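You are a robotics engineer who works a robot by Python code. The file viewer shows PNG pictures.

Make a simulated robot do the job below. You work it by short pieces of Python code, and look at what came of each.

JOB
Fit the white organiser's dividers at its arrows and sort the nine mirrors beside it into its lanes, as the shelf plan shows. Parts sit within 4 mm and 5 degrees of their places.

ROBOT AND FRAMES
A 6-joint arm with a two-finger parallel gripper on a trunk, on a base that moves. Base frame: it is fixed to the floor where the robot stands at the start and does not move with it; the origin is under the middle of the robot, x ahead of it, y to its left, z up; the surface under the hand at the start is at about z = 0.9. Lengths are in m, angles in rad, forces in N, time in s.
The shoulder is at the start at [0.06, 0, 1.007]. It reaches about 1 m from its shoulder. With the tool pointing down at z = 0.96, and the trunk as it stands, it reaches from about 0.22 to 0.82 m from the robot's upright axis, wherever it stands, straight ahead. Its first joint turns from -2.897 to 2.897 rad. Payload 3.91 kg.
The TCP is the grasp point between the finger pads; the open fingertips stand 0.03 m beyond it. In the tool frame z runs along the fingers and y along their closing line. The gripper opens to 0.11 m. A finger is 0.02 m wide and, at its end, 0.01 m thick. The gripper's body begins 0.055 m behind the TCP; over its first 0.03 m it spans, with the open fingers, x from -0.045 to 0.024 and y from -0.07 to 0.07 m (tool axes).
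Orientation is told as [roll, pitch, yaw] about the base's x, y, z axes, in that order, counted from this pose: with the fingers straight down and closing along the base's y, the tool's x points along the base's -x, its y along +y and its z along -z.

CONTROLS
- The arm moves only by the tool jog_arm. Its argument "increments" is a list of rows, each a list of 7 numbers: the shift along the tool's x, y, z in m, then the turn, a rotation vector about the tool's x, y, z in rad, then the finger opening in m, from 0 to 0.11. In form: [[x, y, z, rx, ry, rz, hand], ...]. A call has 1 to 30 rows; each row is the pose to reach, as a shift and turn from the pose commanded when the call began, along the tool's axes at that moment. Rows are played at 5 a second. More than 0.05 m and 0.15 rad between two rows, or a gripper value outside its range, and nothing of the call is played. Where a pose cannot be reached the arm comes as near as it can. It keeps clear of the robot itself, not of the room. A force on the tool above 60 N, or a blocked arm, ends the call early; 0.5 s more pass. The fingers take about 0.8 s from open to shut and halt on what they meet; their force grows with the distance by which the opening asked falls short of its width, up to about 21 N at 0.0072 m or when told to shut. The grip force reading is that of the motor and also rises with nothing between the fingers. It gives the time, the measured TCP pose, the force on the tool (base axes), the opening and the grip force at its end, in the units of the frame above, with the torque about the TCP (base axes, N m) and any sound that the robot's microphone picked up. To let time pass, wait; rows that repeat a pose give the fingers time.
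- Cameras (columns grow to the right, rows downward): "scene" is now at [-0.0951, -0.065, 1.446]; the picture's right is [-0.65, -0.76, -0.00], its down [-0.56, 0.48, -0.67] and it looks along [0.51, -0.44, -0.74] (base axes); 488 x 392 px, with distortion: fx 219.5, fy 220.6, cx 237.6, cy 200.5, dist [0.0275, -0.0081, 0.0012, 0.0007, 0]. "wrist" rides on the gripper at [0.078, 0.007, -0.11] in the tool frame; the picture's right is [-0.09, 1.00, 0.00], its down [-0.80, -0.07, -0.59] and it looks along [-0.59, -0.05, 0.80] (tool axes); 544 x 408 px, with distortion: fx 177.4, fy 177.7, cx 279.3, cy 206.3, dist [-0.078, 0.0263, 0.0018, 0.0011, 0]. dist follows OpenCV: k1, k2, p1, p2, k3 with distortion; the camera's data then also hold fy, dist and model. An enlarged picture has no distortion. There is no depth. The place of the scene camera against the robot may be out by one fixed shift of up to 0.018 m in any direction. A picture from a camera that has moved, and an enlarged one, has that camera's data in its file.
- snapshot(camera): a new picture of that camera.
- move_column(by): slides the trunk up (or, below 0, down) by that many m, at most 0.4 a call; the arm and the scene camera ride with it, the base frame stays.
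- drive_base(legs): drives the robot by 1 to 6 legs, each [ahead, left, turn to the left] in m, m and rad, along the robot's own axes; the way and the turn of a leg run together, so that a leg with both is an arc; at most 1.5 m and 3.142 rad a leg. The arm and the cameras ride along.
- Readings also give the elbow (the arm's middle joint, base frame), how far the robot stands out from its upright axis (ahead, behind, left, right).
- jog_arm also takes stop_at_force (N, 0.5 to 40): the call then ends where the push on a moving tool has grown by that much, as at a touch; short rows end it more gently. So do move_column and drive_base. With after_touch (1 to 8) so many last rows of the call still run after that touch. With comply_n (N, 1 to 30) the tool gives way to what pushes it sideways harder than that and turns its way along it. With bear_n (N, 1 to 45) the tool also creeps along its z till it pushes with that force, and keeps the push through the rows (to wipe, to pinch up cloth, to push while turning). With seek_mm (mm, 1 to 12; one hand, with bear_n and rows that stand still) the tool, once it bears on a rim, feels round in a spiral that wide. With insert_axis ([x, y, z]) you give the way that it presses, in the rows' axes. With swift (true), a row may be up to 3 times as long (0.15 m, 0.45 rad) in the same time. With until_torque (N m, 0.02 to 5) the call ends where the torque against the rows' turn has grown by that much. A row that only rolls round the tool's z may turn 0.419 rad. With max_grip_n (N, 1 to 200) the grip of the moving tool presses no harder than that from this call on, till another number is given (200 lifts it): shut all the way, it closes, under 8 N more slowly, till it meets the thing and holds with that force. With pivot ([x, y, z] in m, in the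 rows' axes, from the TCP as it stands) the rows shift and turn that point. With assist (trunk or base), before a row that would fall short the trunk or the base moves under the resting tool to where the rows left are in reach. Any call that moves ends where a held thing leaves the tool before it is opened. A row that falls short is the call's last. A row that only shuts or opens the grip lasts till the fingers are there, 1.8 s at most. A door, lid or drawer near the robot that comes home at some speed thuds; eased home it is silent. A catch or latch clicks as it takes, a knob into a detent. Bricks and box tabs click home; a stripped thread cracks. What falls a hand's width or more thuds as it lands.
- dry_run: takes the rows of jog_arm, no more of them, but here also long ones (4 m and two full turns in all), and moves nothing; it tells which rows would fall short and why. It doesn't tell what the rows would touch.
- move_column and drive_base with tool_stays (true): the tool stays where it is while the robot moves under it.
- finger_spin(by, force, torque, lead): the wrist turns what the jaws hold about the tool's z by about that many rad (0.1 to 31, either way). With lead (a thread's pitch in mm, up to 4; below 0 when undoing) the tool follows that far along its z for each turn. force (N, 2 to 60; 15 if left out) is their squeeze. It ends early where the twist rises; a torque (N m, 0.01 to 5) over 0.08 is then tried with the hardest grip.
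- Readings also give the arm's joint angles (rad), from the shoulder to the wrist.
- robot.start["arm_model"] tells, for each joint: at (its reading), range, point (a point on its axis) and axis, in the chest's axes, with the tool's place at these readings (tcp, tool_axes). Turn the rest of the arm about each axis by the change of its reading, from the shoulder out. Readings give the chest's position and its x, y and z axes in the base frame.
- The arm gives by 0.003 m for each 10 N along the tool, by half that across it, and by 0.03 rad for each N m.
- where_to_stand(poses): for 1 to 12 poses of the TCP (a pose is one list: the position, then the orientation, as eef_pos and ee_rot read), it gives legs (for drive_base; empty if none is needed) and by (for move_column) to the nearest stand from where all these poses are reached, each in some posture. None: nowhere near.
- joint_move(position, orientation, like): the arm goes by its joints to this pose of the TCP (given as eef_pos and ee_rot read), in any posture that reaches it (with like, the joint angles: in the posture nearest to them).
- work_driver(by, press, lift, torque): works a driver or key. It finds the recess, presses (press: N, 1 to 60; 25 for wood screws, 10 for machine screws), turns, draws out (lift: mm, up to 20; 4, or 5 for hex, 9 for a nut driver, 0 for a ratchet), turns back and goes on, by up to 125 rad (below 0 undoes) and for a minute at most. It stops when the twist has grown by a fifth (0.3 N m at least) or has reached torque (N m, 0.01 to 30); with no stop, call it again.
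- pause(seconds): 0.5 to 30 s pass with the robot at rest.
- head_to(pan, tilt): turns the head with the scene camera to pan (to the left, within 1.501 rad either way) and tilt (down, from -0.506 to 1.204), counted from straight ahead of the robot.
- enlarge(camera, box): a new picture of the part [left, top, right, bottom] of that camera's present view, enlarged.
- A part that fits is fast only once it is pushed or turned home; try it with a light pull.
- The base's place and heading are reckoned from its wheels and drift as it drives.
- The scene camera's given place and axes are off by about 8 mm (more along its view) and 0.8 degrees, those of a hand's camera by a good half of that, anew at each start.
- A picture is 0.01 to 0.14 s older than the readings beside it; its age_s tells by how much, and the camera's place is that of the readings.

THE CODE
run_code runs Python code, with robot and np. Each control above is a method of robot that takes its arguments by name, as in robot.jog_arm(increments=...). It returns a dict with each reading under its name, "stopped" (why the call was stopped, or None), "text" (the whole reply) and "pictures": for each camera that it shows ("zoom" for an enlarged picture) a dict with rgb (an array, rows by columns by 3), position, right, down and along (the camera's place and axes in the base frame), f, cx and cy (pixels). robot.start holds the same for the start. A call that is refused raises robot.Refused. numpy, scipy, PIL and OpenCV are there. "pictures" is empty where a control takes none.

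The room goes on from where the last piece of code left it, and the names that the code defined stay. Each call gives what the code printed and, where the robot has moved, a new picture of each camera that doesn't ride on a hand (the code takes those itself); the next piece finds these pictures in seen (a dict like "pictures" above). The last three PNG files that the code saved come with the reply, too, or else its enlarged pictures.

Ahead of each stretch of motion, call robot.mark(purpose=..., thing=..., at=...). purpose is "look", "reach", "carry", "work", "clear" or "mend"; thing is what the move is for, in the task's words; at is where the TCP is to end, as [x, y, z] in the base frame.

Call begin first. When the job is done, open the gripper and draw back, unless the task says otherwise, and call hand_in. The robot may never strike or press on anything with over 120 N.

Request:
begin()

```text
The code runs in /workdir/runs/start0.
clock: 0.0
eef_pos: [0.3176, -0.3036, 1.2482]
ee_rot: [0.0, -0.001, 0.0]
contact_force: [0.3, 0.5, 0.1]
ft_torque: [-0.03, 0.0, 0.03]
width: 0.1101
grasp_force: 0.0
joint angles: [0.7, 0.18, 0.0, 1.208, 0.0, 1.752, -0.7]
elbow: [0.0808, -0.0172, 1.4381]
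trunk travel left (down, up): [-0.422, 0.118]
robot x, y, heading: [0.0023, -0.0053, -0.0]
stands out: [0.41, 0.28, 0.28, 0.373]
chest position: [-0.0004, -0.0004, 1.0065]
chest axes: [[1.0, 0.0, -0.0002], [0.0, 1.0, 0.0007], [0.0002, -0.0007, 1.0]]
head pan, tilt: [-0.709, 0.831]
at 0 s; pictures: scene
```

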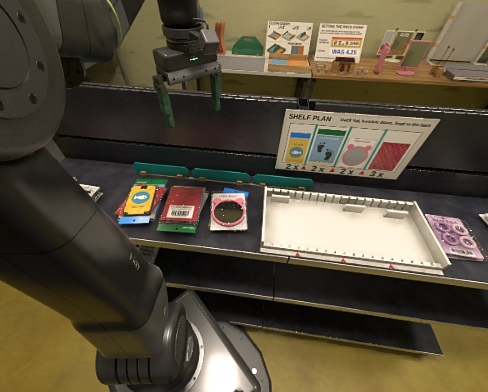

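```python
import numpy as np, cv2
from PIL import Image
print(robot.start.keys())
for k,v in robot.start.items():
    if k!='pictures': print(k,v)
p=robot.start['pictures']['scene']
print({k:v for k,v in p.items() if k!='rgb'})
z1=robot.enlarge(camera='scene',box=[270,100,450,190])
z2=robot.enlarge(camera='scene',box=[105,150,275,245])
z3=robot.enlarge(camera='scene',box=[250,165,460,290])
for z in (z1,z2,z3):
    print({k:(v if k!='rgb' else v.shape) for k,v in z['pictures']['zoom'].items()})
```

```text
dict_keys(['stopped', 'text', 'clock', 'eef_pos', 'ee_rot', 'contact_force', 'ft_torque', 'width', 'grasp_force', 'joint angles', 'elbow', 'trunk travel left (down, up)', 'robot x, y, heading', 'stands out', 'chest position', 'chest axes', 'head pan, tilt', 'pictures', 'arm_model'])
stopped None
text clock: 0.0
eef_pos: [0.3176, -0.3036, 1.2482]
ee_rot: [0.0, -0.001, 0.0]
contact_force: [0.3, 0.5, 0.1]
ft_torque: [-0.03, 0.0, 0.03]
width: 0.1101
grasp_force: 0.0
joint angles: [0.7, 0.18, 0.0, 1.208, 0.0, 1.752, -0.7]
elbow: [0.0808, -0.0172, 1.4381]
trunk travel left (down, up): [-0.422, 0.118]
robot x, y, heading: [0.0023, -0.0053, -0.0]
stands out: [0.41, 0.28, 0.28, 0.373]
chest position: [-0.0004, -0.0004, 1.0065]
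chest axes: [[1.0, 0.0, -0.0002], [0.0, 1.0, 0.0007], [0.0002, -0.0007, 1.0]]
head pan, tilt: [-0.709, 0.831]
clock 0.0
eef_pos [0.3176, -0.3036, 1.2482]
ee_rot [0.0, -0.001, 0.0]
contact_force [0.3, 0.5, 0.1]
ft_torque [-0.03, 0.0, 0.03]
width 0.1101
grasp_force 0.0
joint angles [0.7, 0.18, 0.0, 1.208, 0.0, 1.752, -0.7]
elbow [0.0808, -0.0172, 1.4381]
trunk travel left (down, up) [-0.422, 0.118]
robot x, y, heading [0.0023, -0.0053, -0.0]
stands out [0.41, 0.28, 0.28, 0.373]
chest position [-0.0004, -0.0004, 1.0065]
chest axes [[1.0, 0.0, -0.0002], [0.0, 1.0, 0.0007], [0.0002, -0.0007, 1.0]]
head pan, tilt [-0.709, 0.831]
arm_model {'at': [0.70023, 0.18064, 0.0, 1.20812, -0.00017, 1.75283, -0.70023], 'range': [[-2.86234, 2.86234], [-1.46608, 2.05949], [0.0, 0.0], [0.03491, 2.6529], [-2.86234, 2.86234], [-2.00713, 2.00713], [-3.00197, 3.00197]], 'point': [[0.0599, 0.0006, -0.1799], [0.0598, 0.0007, 0.0001], [0.0775, -0.0141, 0.127], [0.0812, -0.017, 0.4321], [0.1748, -0.0959, 0.4039], [0.3169, -0.3008, 0.4484], [0.3169, -0.3008, 0.3784]], 'axis': [[0.0002, -0.0007, -1.0], [0.6444, 0.7647, -0.0004], [0.0, 0.0, 0.0], [0.6444, 0.7647, -0.0004], [0.752, -0.6336, 0.1817], [0.6444, 0.7647, -0.0005], [0.0002, -0.0008, -1.0]], 'slides': [False, False, False, False, False, False, False], 'tcp': [0.3169, -0.301, 0.2434], 'tool_axes': [[-1.0, -0.0001, -0.0002], [-0.0001, 1.0, -0.0008], [0.0002, -0.0008, -1.0]]}
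{'position': array([-0.0951, -0.065 ,  1.446 ]), 'right': array([-6.503e-01, -7.597e-01, -4.000e-04]), 'down': array([-0.5611,  0.4807, -0.6739]), 'along': array([ 0.5121, -0.438 , -0.7388]), 'f': 219.5, 'cx': 237.6, 'cy': 200.5, 'fy': 220.6, 'dist': array([ 0.0275, -0.0081,  0.0012,  0.0007,  0.    ]), 'model': 'radial', 'age_s': 0.036}
{'position': array([-0.0951, -0.065 ,  1.446 ]), 'right': array([-6.503e-01, -7.597e-01, -4.000e-04]), 'down': array([-0.5611,  0.4807, -0.6739]), 'along': array([ 0.5121, -0.438 , -0.7388]), 'f': 608.7, 'cx': -89.4, 'cy': 348.3, 'age_s': 0.036, 'rgb': (392, 488, 3)}
{'position': array([-0.0951, -0.065 ,  1.446 ]), 'right': array([-6.503e-01, -7.597e-01, -4.000e-04]), 'down': array([-0.5611,  0.4807, -0.6739]), 'along': array([ 0.5121, -0.438 , -0.7388]), 'f': 634.2, 'cx': 380.0, 'cy': 204.4, 'age_s': 0.036, 'rgb': (392, 488, 3)}
{'position': array([-0.0951, -0.065 ,  1.446 ]), 'right': array([-6.503e-01, -7.597e-01, -4.000e-04]), 'down': array([-0.5611,  0.4807, -0.6739]), 'along': array([ 0.5121, -0.438 , -0.7388]), 'f': 521.4, 'cx': -29.4, 'cy': 132.5, 'age_s': 0.036, 'rgb': (392, 488, 3)}
at 0 s; pictures: 002_zoom.png, 003_zoom.png, 004_zoom.png
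```

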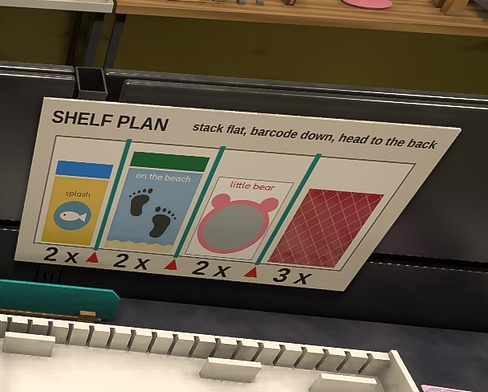

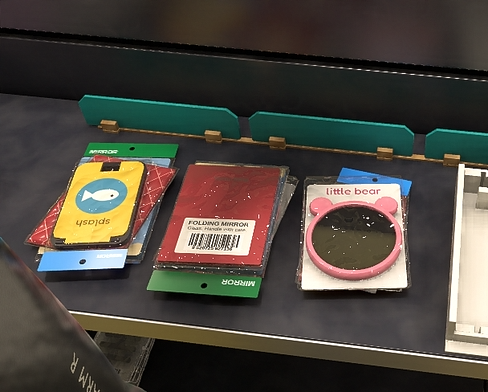

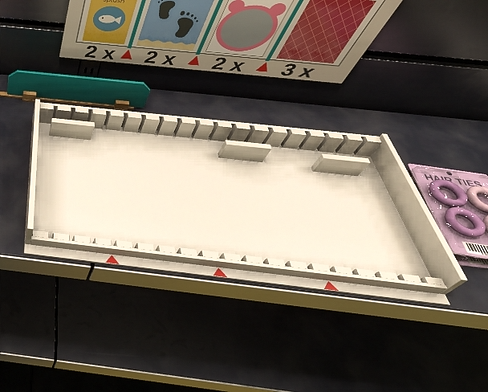

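```python
def zoom(box,cam='scene',name=None,scale=2):
    z=robot.enlarge(camera=cam,box=box)['pictures']['zoom']
    if name:
        im=Image.fromarray(z['rgb']); im=im.resize((im.width*scale,im.height*scale),Image.LANCZOS); im.save(name)
    return z
zA=zoom([112,172,182,228],name='a.png')
zB=zoom([148,178,218,234],name='b.png')
zC=zoom([196,178,266,234],name='c.png')
```

```text
at 0 s; pictures: a.png, b.png, c.png
```

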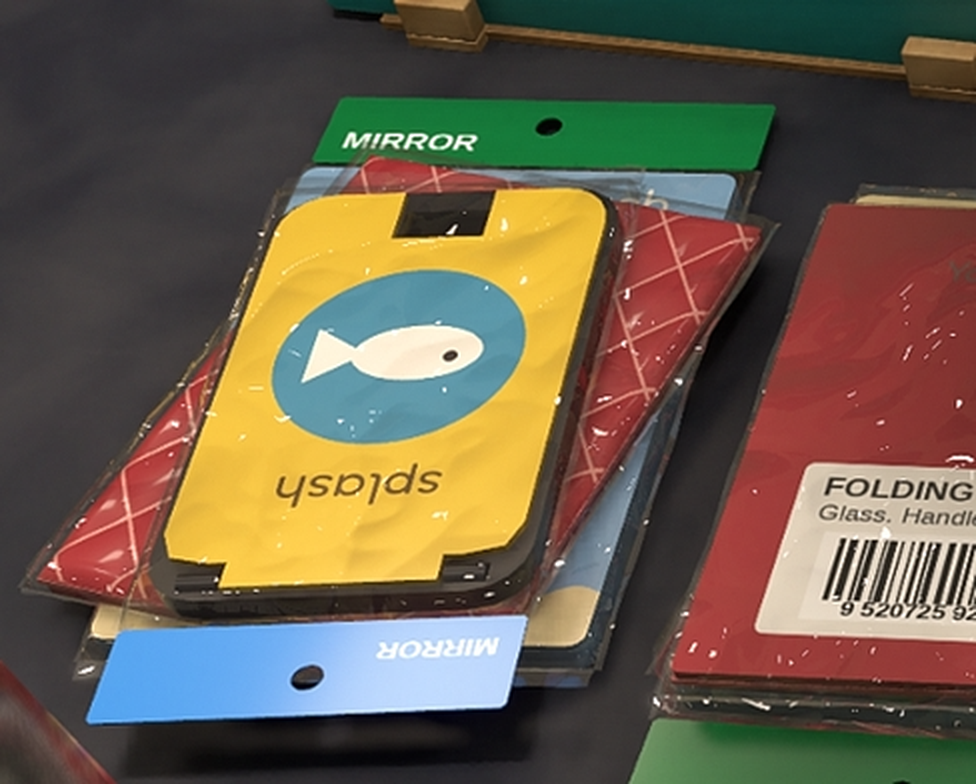

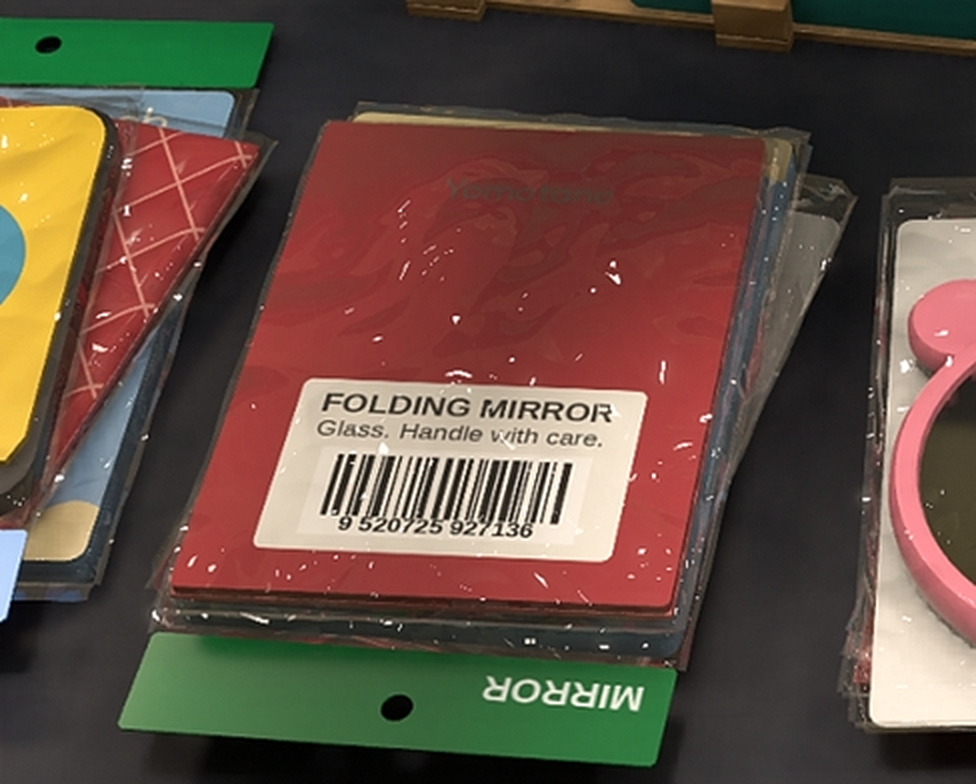

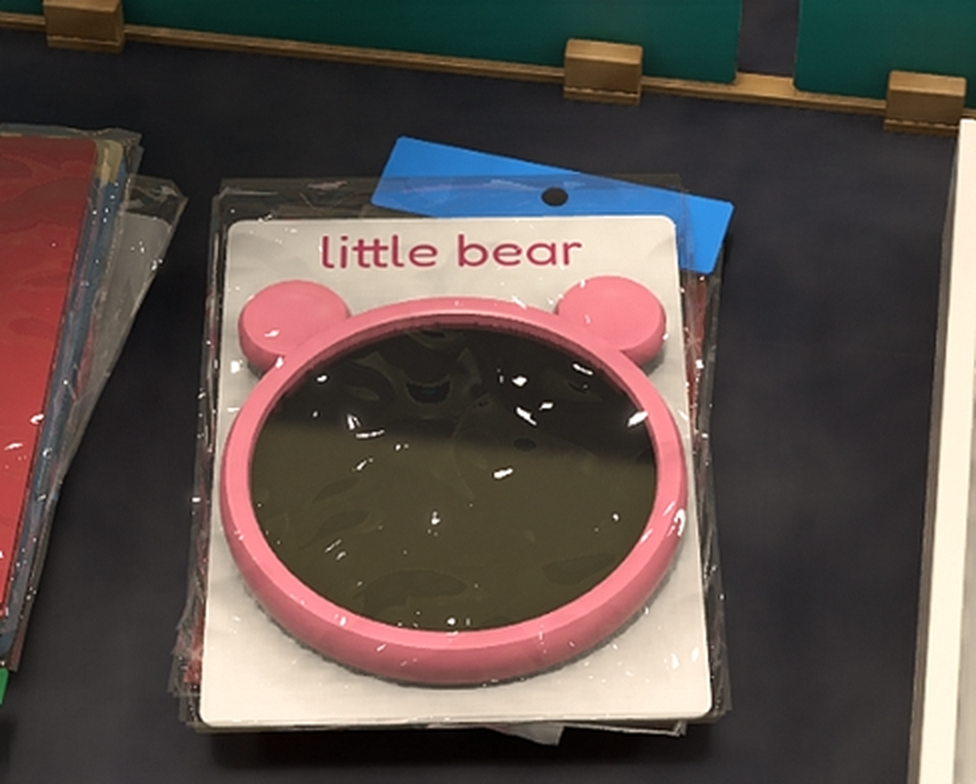

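```python
zD=zoom([125,140,225,220],name='a.png')
zE=zoom([225,150,325,230],name='b.png')
w0=robot.snapshot(camera='wrist')['pictures']['wrist']
Image.fromarray(w0['rgb']).resize((1088,816),Image.LANCZOS).save('c.png')
print({k:v for k,v in w0.items() if k!='rgb'})
```

```text
{'position': array([ 0.2401, -0.2952,  1.3603]), 'right': array([0.0874, 0.9961, 0.0016]), 'down': array([ 0.8017, -0.0713,  0.5935]), 'along': array([ 0.5913, -0.0507, -0.8048]), 'f': 177.4, 'cx': 279.3, 'cy': 206.3, 'fy': 177.7, 'dist': array([-0.078 ,  0.0263,  0.0018,  0.0011,  0.    ]), 'model': 'radial', 'age_s': 0.045}
at 0 s; pictures: a.png, b.png, c.png
```

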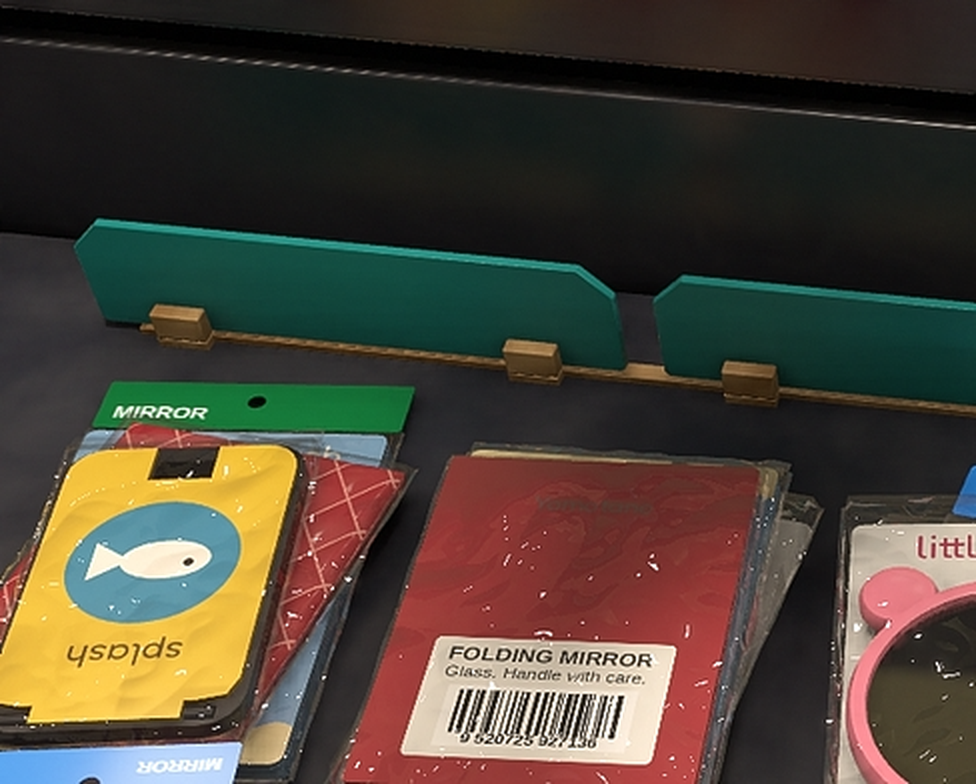

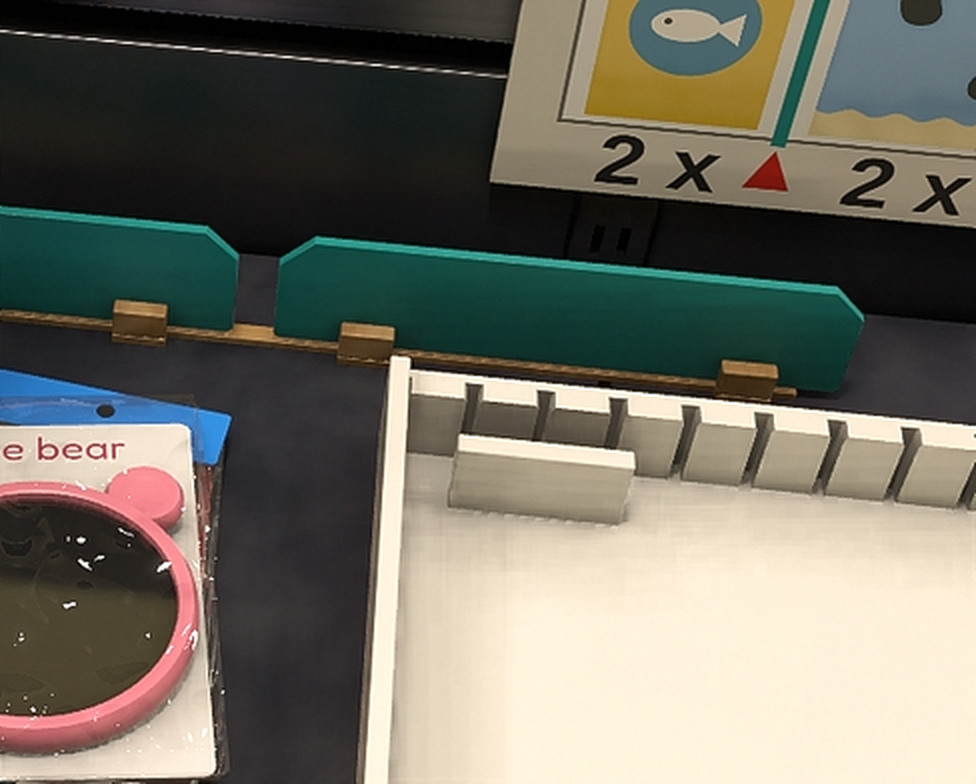

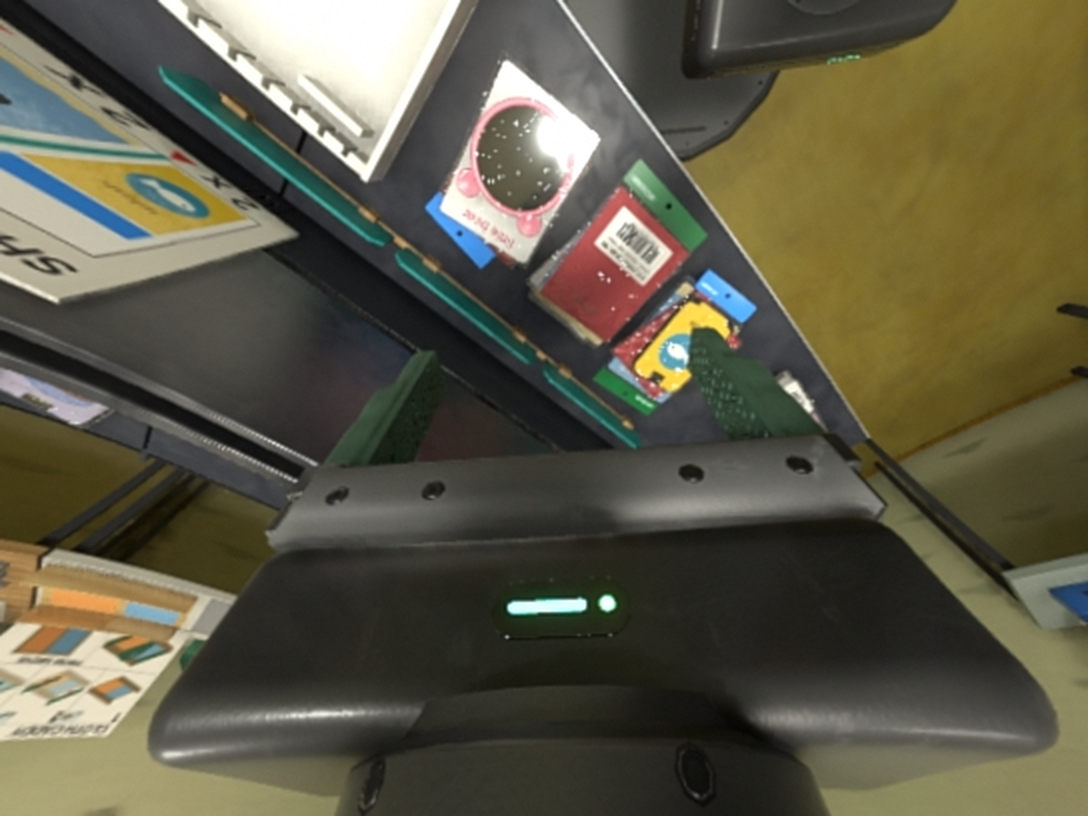

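```python
from scipy.spatial.transform import Rotation as Rot
def camR(p): 
    R=np.stack([p['right'],p['down'],p['along']],1); U,_,Vt=np.linalg.svd(R); return U@Vt
def camK(p): return np.array([[p['f'],0,p['cx']],[0,p.get('fy',p['f']),p['cy']],[0,0,1.]])
def camD(p): return np.array(p.get('dist',np.zeros(5)),float)
def ray(p,u,v):
    xy=cv2.undistortPointsIter(np.array([[[u,v]]],float),camK(p),camD(p),None,None,(3,50,1e-9))[0,0]
    d=camR(p)@np.array([xy[0],xy[1],1.]); return d/np.linalg.norm(d)
def hit(p,u,v,z):
    d=ray(p,u,v); o=np.array(p['position']); return o+d*(z-o[2])/d[2]
def proj(p,P):
    P=np.atleast_2d(P); Q=(P-p['position'])@camR(p)
    x=Q[:,0]/Q[:,2]; y=Q[:,1]/Q[:,2]; k1,k2,p1,p2,k3=camD(p)
    r2=x*x+y*y; s=1+k1*r2+k2*r2*r2+k3*r2**3
    xd=x*s+2*p1*x*y+p2*(r2+2*x*x); yd=y*s+p1*(r2+2*y*y)+2*p2*x*y
    K=camK(p); uv=np.stack([K[0,0]*xd+K[0,2],K[1,1]*yd+K[1,2]],1); uv[Q[:,2]<=0.005]=-1e4
    return uv
def tri(obs):
    A=np.zeros((3,3));b=np.zeros(3)
    for p,u,v in obs:
        d=ray(p,u,v);M=np.eye(3)-np.outer(d,d);A+=M;b+=M@p['position']
    X=np.linalg.solve(A,b)
    return X,[np.linalg.norm(np.cross(X-p['position'],ray(p,u,v))) for p,u,v in obs]
def s2(u,v,s=2): return ((u+.5)/s-.5,(v+.5)/s-.5)
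wA=zoom([195,15,345,127],cam='wrist',name='a.png')
wB=zoom([260,100,410,212],cam='wrist',name='b.png')
wC=zoom([70,0,250,135],cam='wrist',name='c.png')
```

```text
at 0 s; pictures: a.png, b.png, c.png
```

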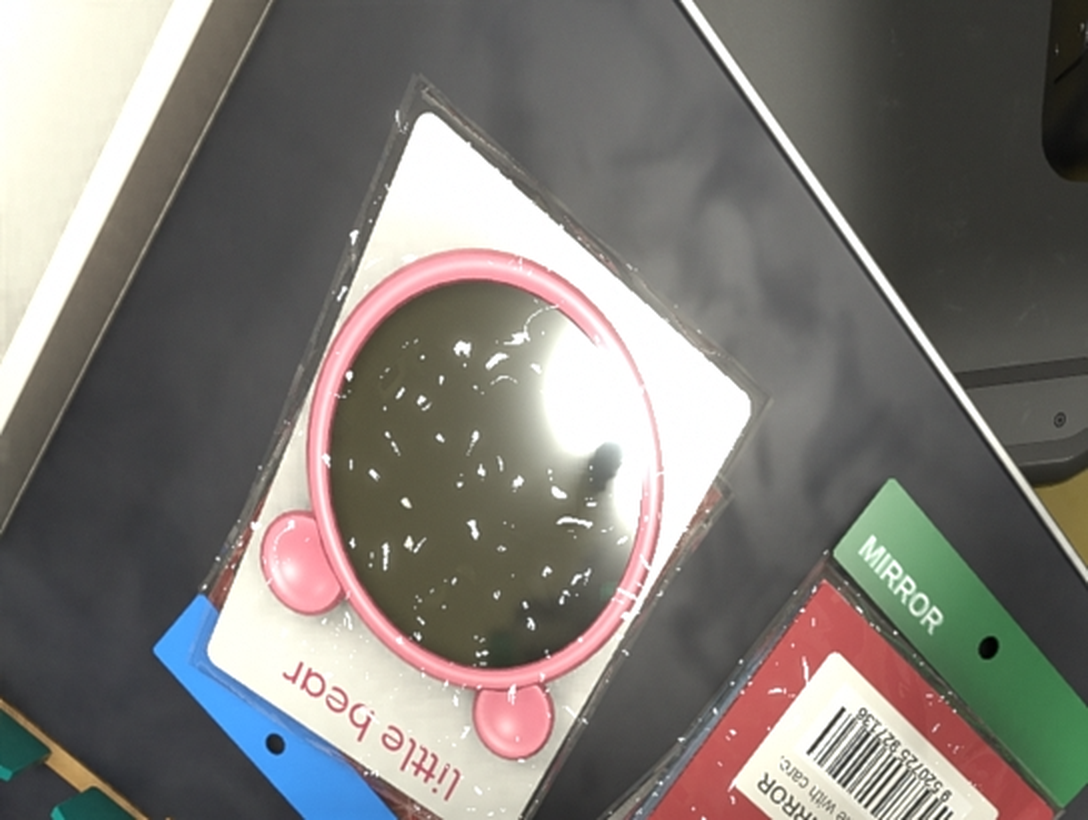

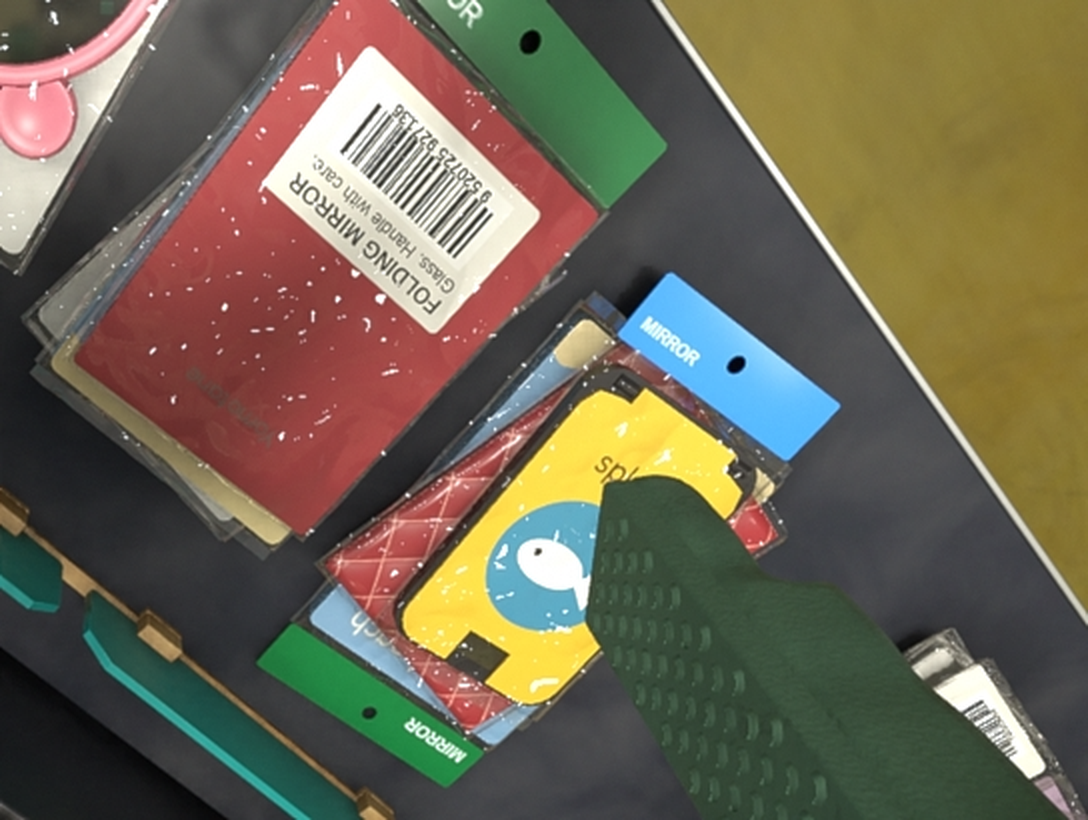

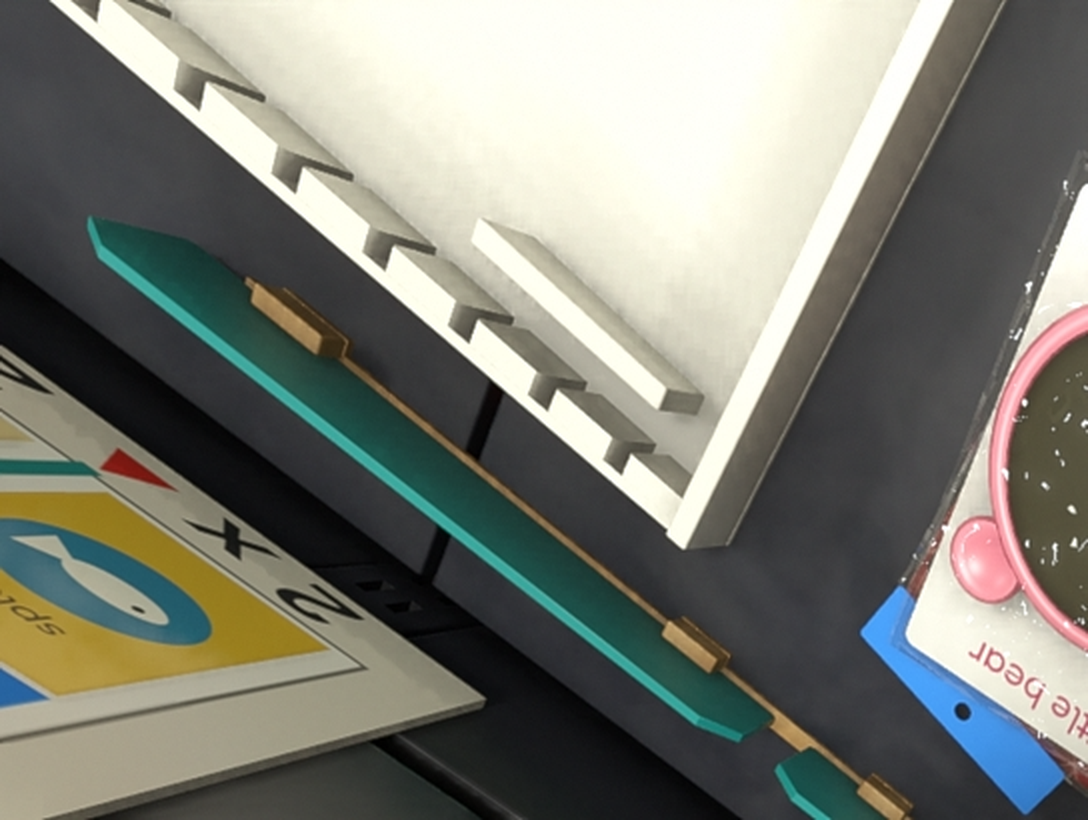

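```python
np.set_printoptions(precision=4,suppress=True,linewidth=150)
def T(*obs):
    X,r=tri([(p,*s2(u,v)) for p,u,v in obs]); return X,np.round(np.array(r)*1000,1)
print('hole blue C',T((zC,555,196),(wA,275,743)))
print('hole green B',T((zB,397,707),(wA,989,647)))
print('hole blue A',T((zA,307,677),(wB,736,364)))
print('hole green A',T((zA,548,126),(wB,369,712)))
print('fish eye',T((zA,450,355),(wB,538,551)))
print('bear card FR',T((zC,712,716),(wA,423,108)))
print('bear card FL',T((zC,199,726),(wA,755,403)))
print('bear card BR',T((zC,675,216),(wA,204,663)))
print('red FL',T((zB,170,588),(wB,600,210)))
print('red BL',T((zB,328,122),(wB,303,535)))
print('red BR',T((zB,764,139),(wB,73,358)))
print('red FR',T((zB,672,607),(wA,823,579)))
print('div3 top R',T((zE,838,288),(wC,101,258)))
print('div3 top L',T((zE,316,239),(wC,699,720)))
print('org wall BL top',T((zE,400,357),(wC,678,541)))
print('stop top R',T((zE,635,452),(wC,472,240)))
print('stop top L',T((zE,459,435),(wC,660,410)))
print('plan corner',T((zE,491,181),(wC,485,702)))
```

```text
hole blue C (array([ 0.3038, -0.4081,  0.9153]), array([7.8, 7.8]))
hole green B (array([ 0.295 , -0.1738,  0.9232]), array([5., 5.]))
hole blue A (array([ 0.4004, -0.0925,  0.9253]), array([4., 4.]))
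hole green A (array([ 0.5543, -0.2144,  0.9013]), array([4.6, 4.6]))
fish eye (array([ 0.4672, -0.1554,  0.9265]), array([4., 4.]))
bear card FR (array([ 0.1613, -0.3299,  0.9237]), array([7.7, 7.7]))
bear card FL (array([ 0.2279, -0.2463,  0.9229]), array([6.4, 6.4]))
bear card BR (array([ 0.2783, -0.4243,  0.918 ]), array([7.7, 7.7]))
red FL (array([ 0.3427, -0.1502,  0.9353]), array([4.7, 4.7]))
red BL (array([ 0.4509, -0.2461,  0.93  ]), array([4.7, 4.7]))
red BR (array([ 0.3765, -0.3238,  0.9316]), array([6.3, 6.3]))
red FR (array([ 0.2715, -0.2283,  0.9346]), array([5.7, 5.7]))
div3 top R (array([ 0.1588, -0.612 ,  0.9586]), array([10.4, 10.4]))
div3 top L (array([ 0.2924, -0.4946,  0.9543]), array([8.3, 8.3]))
org wall BL top (array([ 0.2391, -0.4837,  0.9436]), array([8.6, 8.6]))
stop top R (array([ 0.1611, -0.5144,  0.9401]), array([9.4, 9.4]))
stop top L (array([ 0.2043, -0.4769,  0.9379]), array([8.8, 8.8]))
plan corner (array([ 0.2799, -0.572 ,  0.9489]), array([9.5, 9.5]))
at 0 s; pictures: none, as the robot has not moved
```

```python
zG=zoom([130,30,255,130],name='a.png')
zF=zoom([340,180,460,280],name='b.png')
zH=zoom([250,180,370,280],name='c.png')
```

```text
at 0 s; pictures: a.png, b.png, c.png
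```

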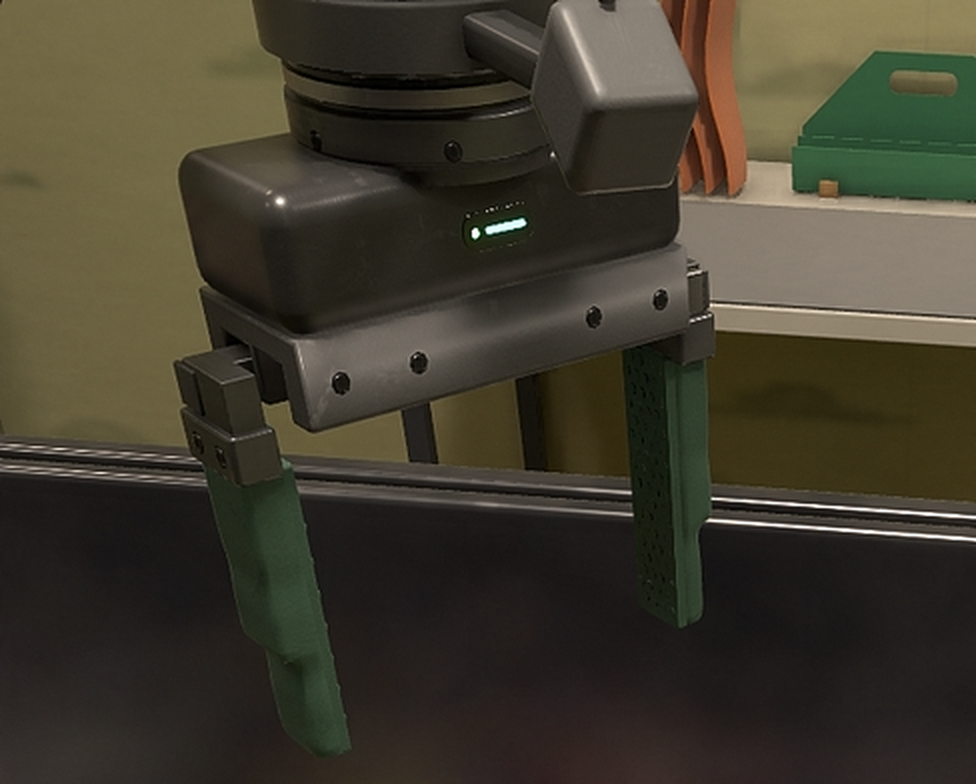

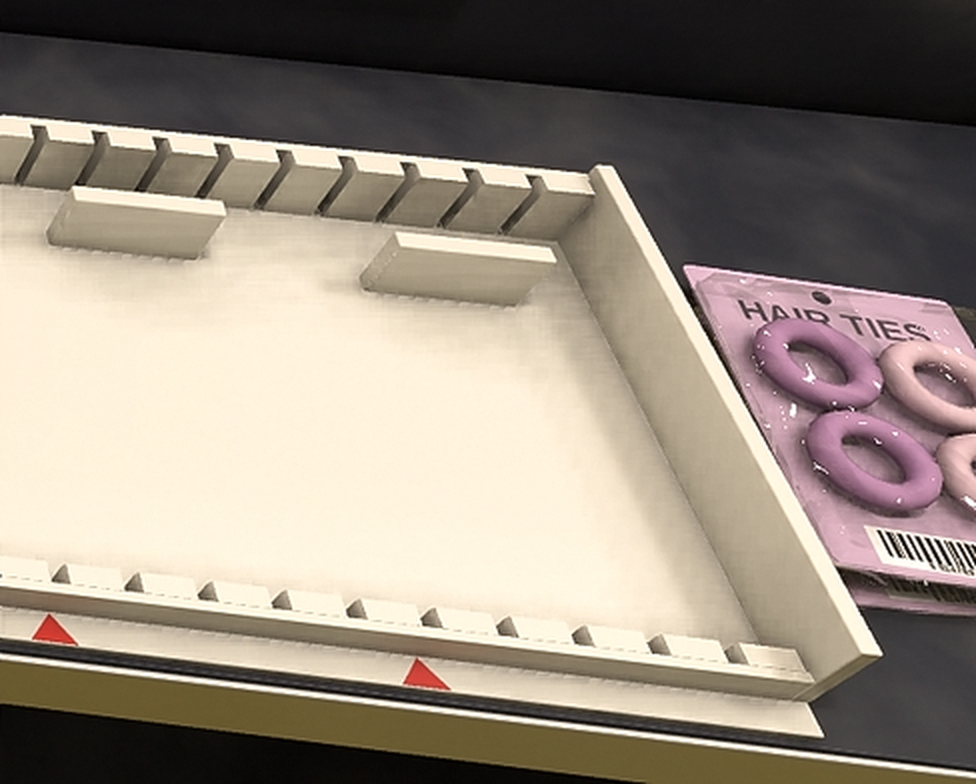

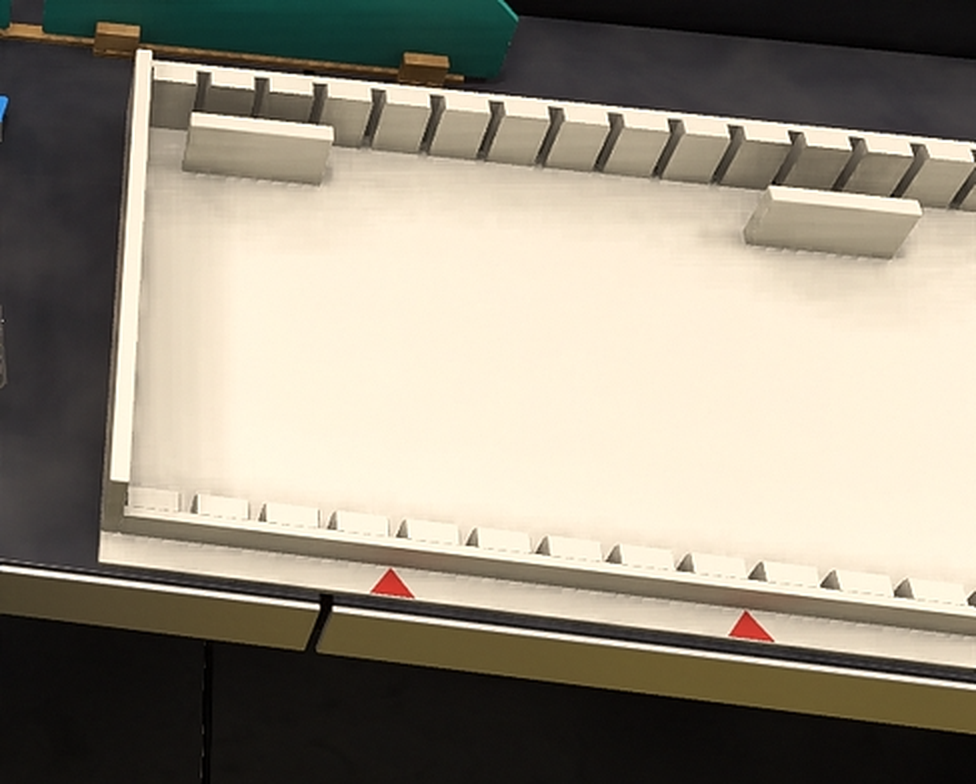

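```python
zP=zoom([272,102,372,182],name='a.png')
zQ=zoom([345,105,445,185],name='b.png')
wF=zoom([150,130,420,260],cam='wrist',name='c.png')
```

```text
at 0 s; pictures: a.png, b.png, c.png
```

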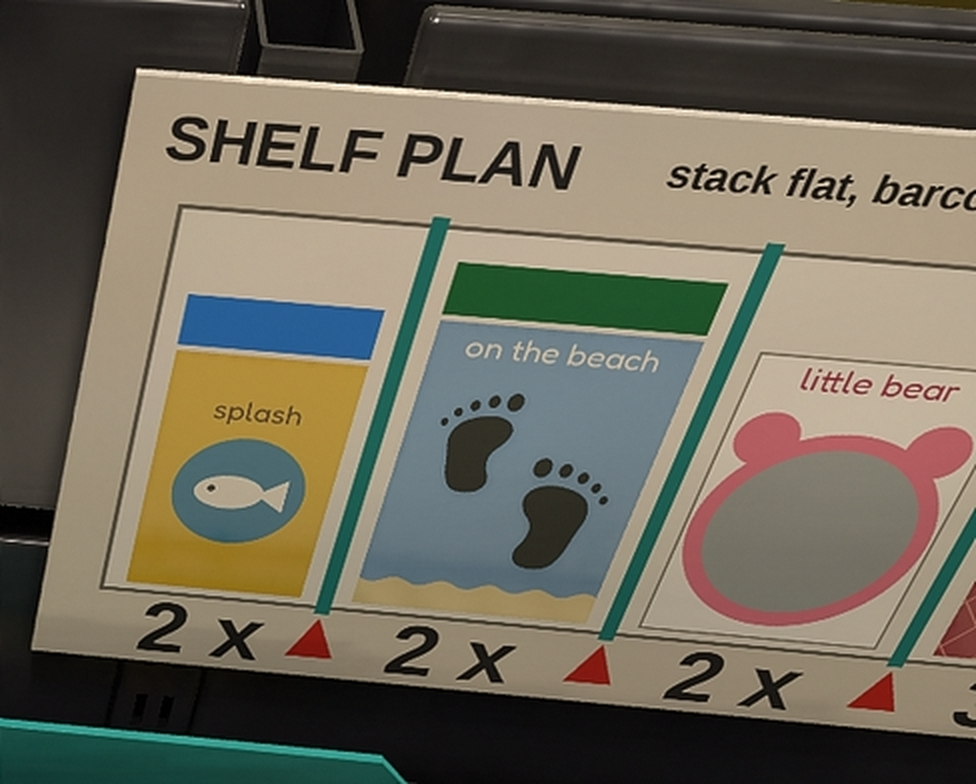

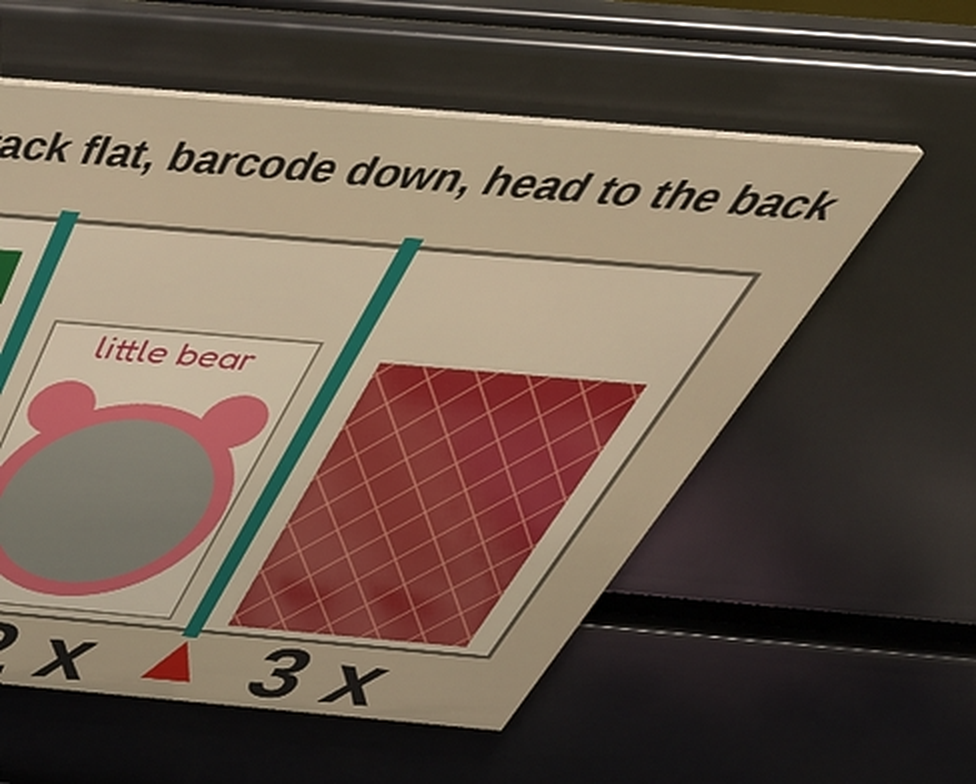

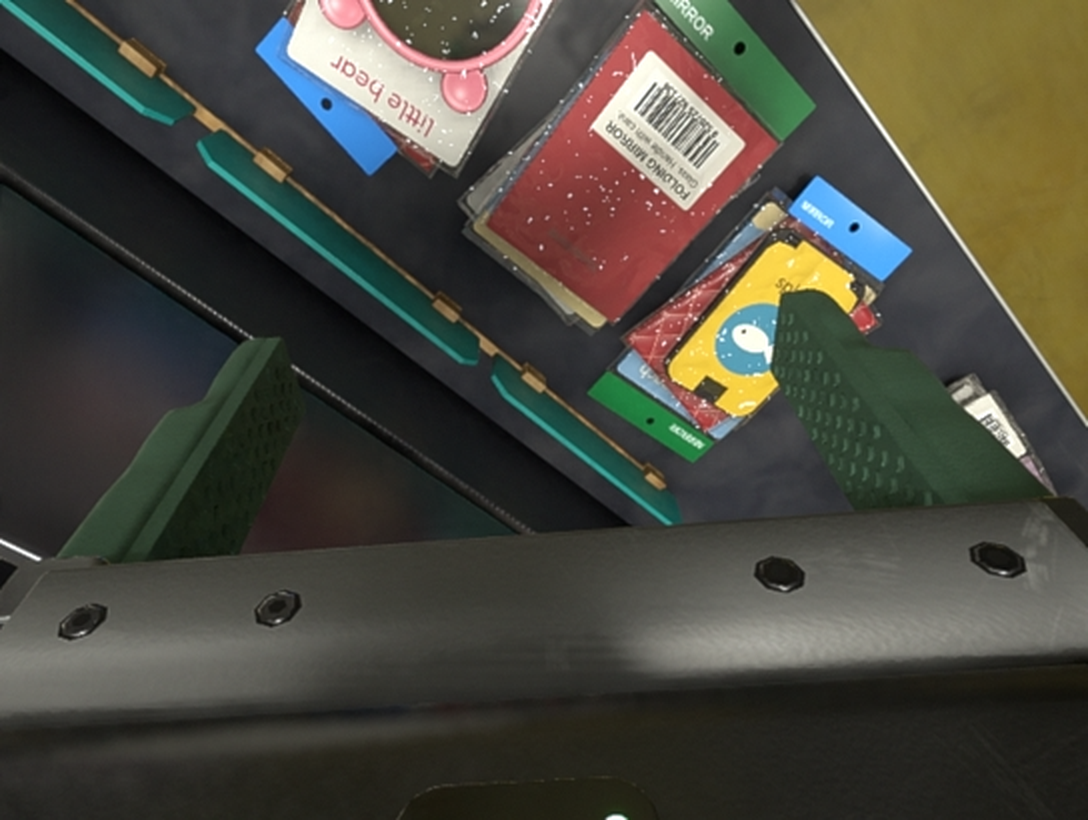

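```python
from scipy.optimize import least_squares
R0=np.diag([-1.,1,-1])
def rpy2R(rpy): return Rot.from_euler('xyz',rpy).as_matrix()@R0
def R2rpy(R): return Rot.from_matrix(R@R0.T).as_euler('xyz')
st0=robot.start
def tag(p,cam,st):
    p['cam']=cam; p['tp']=np.array(st['eef_pos']); p['tR']=rpy2R(st['ee_rot']); return p
for p in (zA,zB,zC,zD,zE,zF,zG,zH,zP,zQ,robot.start['pictures']['scene']): tag(p,'scene',st0)
for p in (wA,wB,wC,wF,w0): tag(p,'wrist',st0)
OBS=[]
def add(name,*obs,s=2):
    for p,u,v in obs: OBS.append((name,p,*s2(u,v,s)))
add('holeC',(zC,555,196),(wA,275,743),(wC,962,711))
add('holeB',(zB,397,707),(wA,989,647),(wB,530,41))
add('holeA1',(zA,307,677),(wB,736,364))
add('holeA3',(zA,548,126),(wB,369,712))
add('eye',(zA,450,355),(wB,538,551))
add('bearFR',(zC,712,716),(wA,423,108))
add('bearFL',(zC,199,726),(wA,755,403))
add('bearBR',(zC,675,216),(wA,204,663))
add('redFL',(zB,170,588),(wB,600,210))
add('redBL',(zB,328,122),(wB,303,535))
add('redBR',(zB,764,139),(wB,73,358))
add('redFR',(zB,672,607),(wA,823,579))
add('d3R',(zE,838,288),(wC,101,256))
add('d3L',(zE,316,239),(wC,699,720))
add('wallBL',(zE,401,357),(wC,676,541))
add('stop1R',(zE,635,452),(wC,472,240))
add('stop1L',(zE,459,435),(wC,660,410))
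add('planBL',(zE,491,181),(wC,485,702))
add('t_mp',(zG,680,627),(wF,280,338)); add('t_mm',(zG,640,607),(wF,304,392))
add('t_pp',(zG,351,749),(wF,783,293)); add('t_pm',(wF,772,372))
add('t_s1',(zG,341,383),(wF,998,559)); add('t_s2',(zG,418,362),(wF,780,574)); add('t_s3',(zG,594,316),(wF,278,608)); add('t_s4',(zG,660,299),(wF,83,621))
TP0={'t_mp':[.01,-.055,.03],'t_mm':[-.01,-.055,.03],'t_pp':[.01,.055,.03],'t_pm':[-.01,.055,.03],
 't_s1':[.024,.05,-.063],'t_s2':[.024,.028,-.063],'t_s3':[.024,-.028,-.063],'t_s4':[.024,-.05,-.063]}
CAL={'scene':np.zeros(6),'wrist':np.zeros(6)}
def cor(p,c=None):
    c=CAL[p['cam']] if c is None else c
    R=camR(p); R2=R@Rot.from_rotvec(c[:3]).as_matrix()
    q=dict(p); q['position']=np.array(p['position'])+R@c[3:]; q['right'],q['down'],q['along']=R2.T; return q
def BA(extra=None,verbose=True):
    names=sorted({o[0] for o in OBS})
    names=[n for n in names if n in TP0 or len({tuple(o[1]['position']) for o in OBS if o[0]==n})>1]
    X0=[TP0[n] if n in TP0 else tri([(cor(o[1]),o[2],o[3]) for o in OBS if o[0]==n])[0] for n in names]
    obs=[o for o in OBS if o[0] in names]
    def f(x,det=False):
        c={'scene':x[:6],'wrist':x[6:12]}; P=dict(zip(names,x[12:].reshape(-1,3))); r=[]; cache={}; D=[]
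        for n,p,u,v in obs:
            if id(p) not in cache: cache[id(p)]=cor(p,c[p['cam']])
            q=cache[id(p)]; X=P[n] if n not in TP0 else p['tp']+p['tR']@P[n]
            d=np.linalg.norm(X-q['position']); e=(proj(q,X)[0]-[u,v])
            sig=np.hypot(0.8,0.0002*p['f']/d); r+=list(e/sig); D.append((n,p['cam'],e*d/p['f']*1000))
        r+=list(x[:3]/0.012)+list(x[3:6]/0.015)+list(x[6:9]/0.007)+list(x[9:12]/0.005)
        for n in ('t_mp','t_mm','t_pp','t_pm'): r+=list((P[n]-TP0[n])/0.0012)
        m=np.array([1,-1,1])
        for a,b in (('t_s1','t_s4'),('t_s2','t_s3'),('t_mp','t_pp'),('t_mm','t_pm')): r+=list((P[a]-P[b]*m)/0.0002)
        r+=list((P['t_mp']-P['t_mm']*[-1,1,1])/0.0004)
        if extra: r+=extra(P)
        return (P,D) if det else np.array(r)
    x0=np.r_[CAL['scene'],CAL['wrist'],np.ravel(X0)]
    s=least_squares(f,x0,x_scale=0.005,loss='soft_l1')
    CAL['scene']=s.x[:6];CAL['wrist']=s.x[6:12]
    P,D=f(s.x,True); sd=np.sqrt(np.diag(np.linalg.inv(s.jac.T@s.jac)))
    if verbose:
        print('cost',s.cost,len(s.fun)-len(s.x)); print(CAL); print(sd[:12])
        for i,n in enumerate(names): print(n,P[n],sd[12+3*i:15+3*i],[np.round(d[2],1).tolist() for d in D if d[0]==n])
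    return P
def ex(P): return [(P['d3R'][2]-P['d3L'][2])/0.0005,(P['stop1R'][2]-P['stop1L'][2])/0.0005]
PT=BA(ex)
```

```text
cost 15.205055242417208 57
{'scene': array([-0.0025,  0.0145, -0.0071,  0.0025, -0.0096, -0.0068]), 'wrist': array([-0.0054,  0.0002,  0.0043, -0.0039,  0.0011,  0.0058])}
[0.0056 0.0047 0.004  0.0026 0.0036 0.0056 0.0069 0.0028 0.0029 0.0004 0.0012 0.0017]
bearBR [ 0.2803 -0.4337  0.9185] [0.0023 0.002  0.0042] [[-0.2, 0.1], [-0.4, -0.1]]
bearFL [ 0.2312 -0.2551  0.9219] [0.0023 0.001  0.004 ] [[0.1, -0.0], [0.2, 0.1]]
bearFR [ 0.1639 -0.3395  0.921 ] [0.0026 0.0011 0.0041] [[-0.1, 0.0], [-0.1, -0.0]]
d3L [ 0.2945 -0.5047  0.9543] [0.0023 0.0027 0.0039] [[-0.1, 0.2], [-0.2, 0.1]]
d3R [ 0.1595 -0.6271  0.9543] [0.0027 0.0042 0.0039] [[-0.1, -0.1], [-0.0, -0.1]]
eye [ 0.4676 -0.1647  0.93  ] [0.0032 0.002  0.0042] [[-0.0, -0.0], [-0.1, -0.1]]
holeA1 [ 0.4035 -0.1014  0.9258] [0.0026 0.0026 0.0041] [[0.0, 0.0], [0.1, 0.1]]
holeA3 [ 0.5513 -0.2236  0.9076] [0.0044 0.0016 0.0049] [[0.0, 0.0], [0.0, 0.0]]
holeB [ 0.2983 -0.1825  0.923 ] [0.0022 0.0016 0.0039] [[-0.0, -0.0], [-0.1, -0.2], [0.1, 0.2]]
holeC [ 0.3056 -0.4171  0.9168] [0.0023 0.0017 0.0042] [[0.1, -0.0], [0.1, 0.1], [0.2, -0.0]]
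planBL [ 0.2822 -0.5846  0.9467] [0.0024 0.0038 0.0042] [[0.2, -0.1], [0.3, -0.0]]
redBL [ 0.4498 -0.2547  0.9357] [0.0031 0.0012 0.0042] [[-0.0, -0.0], [-0.1, -0.1]]
redBR [ 0.3767 -0.3317  0.9364] [0.0025 0.0011 0.0041] [[0.2, 0.0], [0.4, 0.2]]
redFL [ 0.3458 -0.159   0.9362] [0.0023 0.0019 0.0039] [[0.2, 0.0], [0.3, 0.3]]
redFR [ 0.2746 -0.237   0.935 ] [0.0021 0.0011 0.0038] [[0.0, 0.0], [0.0, 0.0]]
stop1L [ 0.2063 -0.4879  0.936 ] [0.0024 0.0025 0.004 ] [[-0.2, -0.0], [-0.2, -0.1]]
stop1R [ 0.1626 -0.5271  0.9361] [0.0027 0.003  0.004 ] [[-0.2, 0.2], [-0.3, 0.1]]
t_mm [-0.0095 -0.0551  0.0301] [0.0004 0.0006 0.0006] [[0.4, -0.7], [0.2, 3.9]]
t_mp [ 0.0095 -0.0552  0.0299] [0.0004 0.0006 0.0006] [[-0.1, 0.1], [0.1, -0.4]]
t_pm [-0.0096  0.0552  0.0301] [0.0004 0.0006 0.0007] [[-0.2, -0.4]]
t_pp [0.0095 0.0551 0.0299] [0.0004 0.0006 0.0007] [[-0.4, 0.1], [-0.1, -0.0]]
t_s1 [ 0.0233  0.0449 -0.0625] [0.0009 0.0006 0.0012] [[-0.1, -0.1], [-0.1, 0.1]]
t_s2 [ 0.0232  0.0247 -0.0625] [0.001  0.0004 0.0012] [[0.1, 0.0], [0.0, 0.1]]
t_s3 [ 0.0232 -0.0247 -0.0626] [0.001  0.0004 0.0012] [[-0.1, 0.0], [-0.0, -0.0]]
t_s4 [ 0.0232 -0.0449 -0.0625] [0.0009 0.0006 0.0012] [[0.1, -0.0], [-0.0, -0.1]]
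wallBL [ 0.2411 -0.4951  0.9421] [0.0023 0.0026 0.004 ] [[-0.0, 0.0], [-0.0, -0.0]]
at 0 s; pictures: none, as the robot has not moved
```

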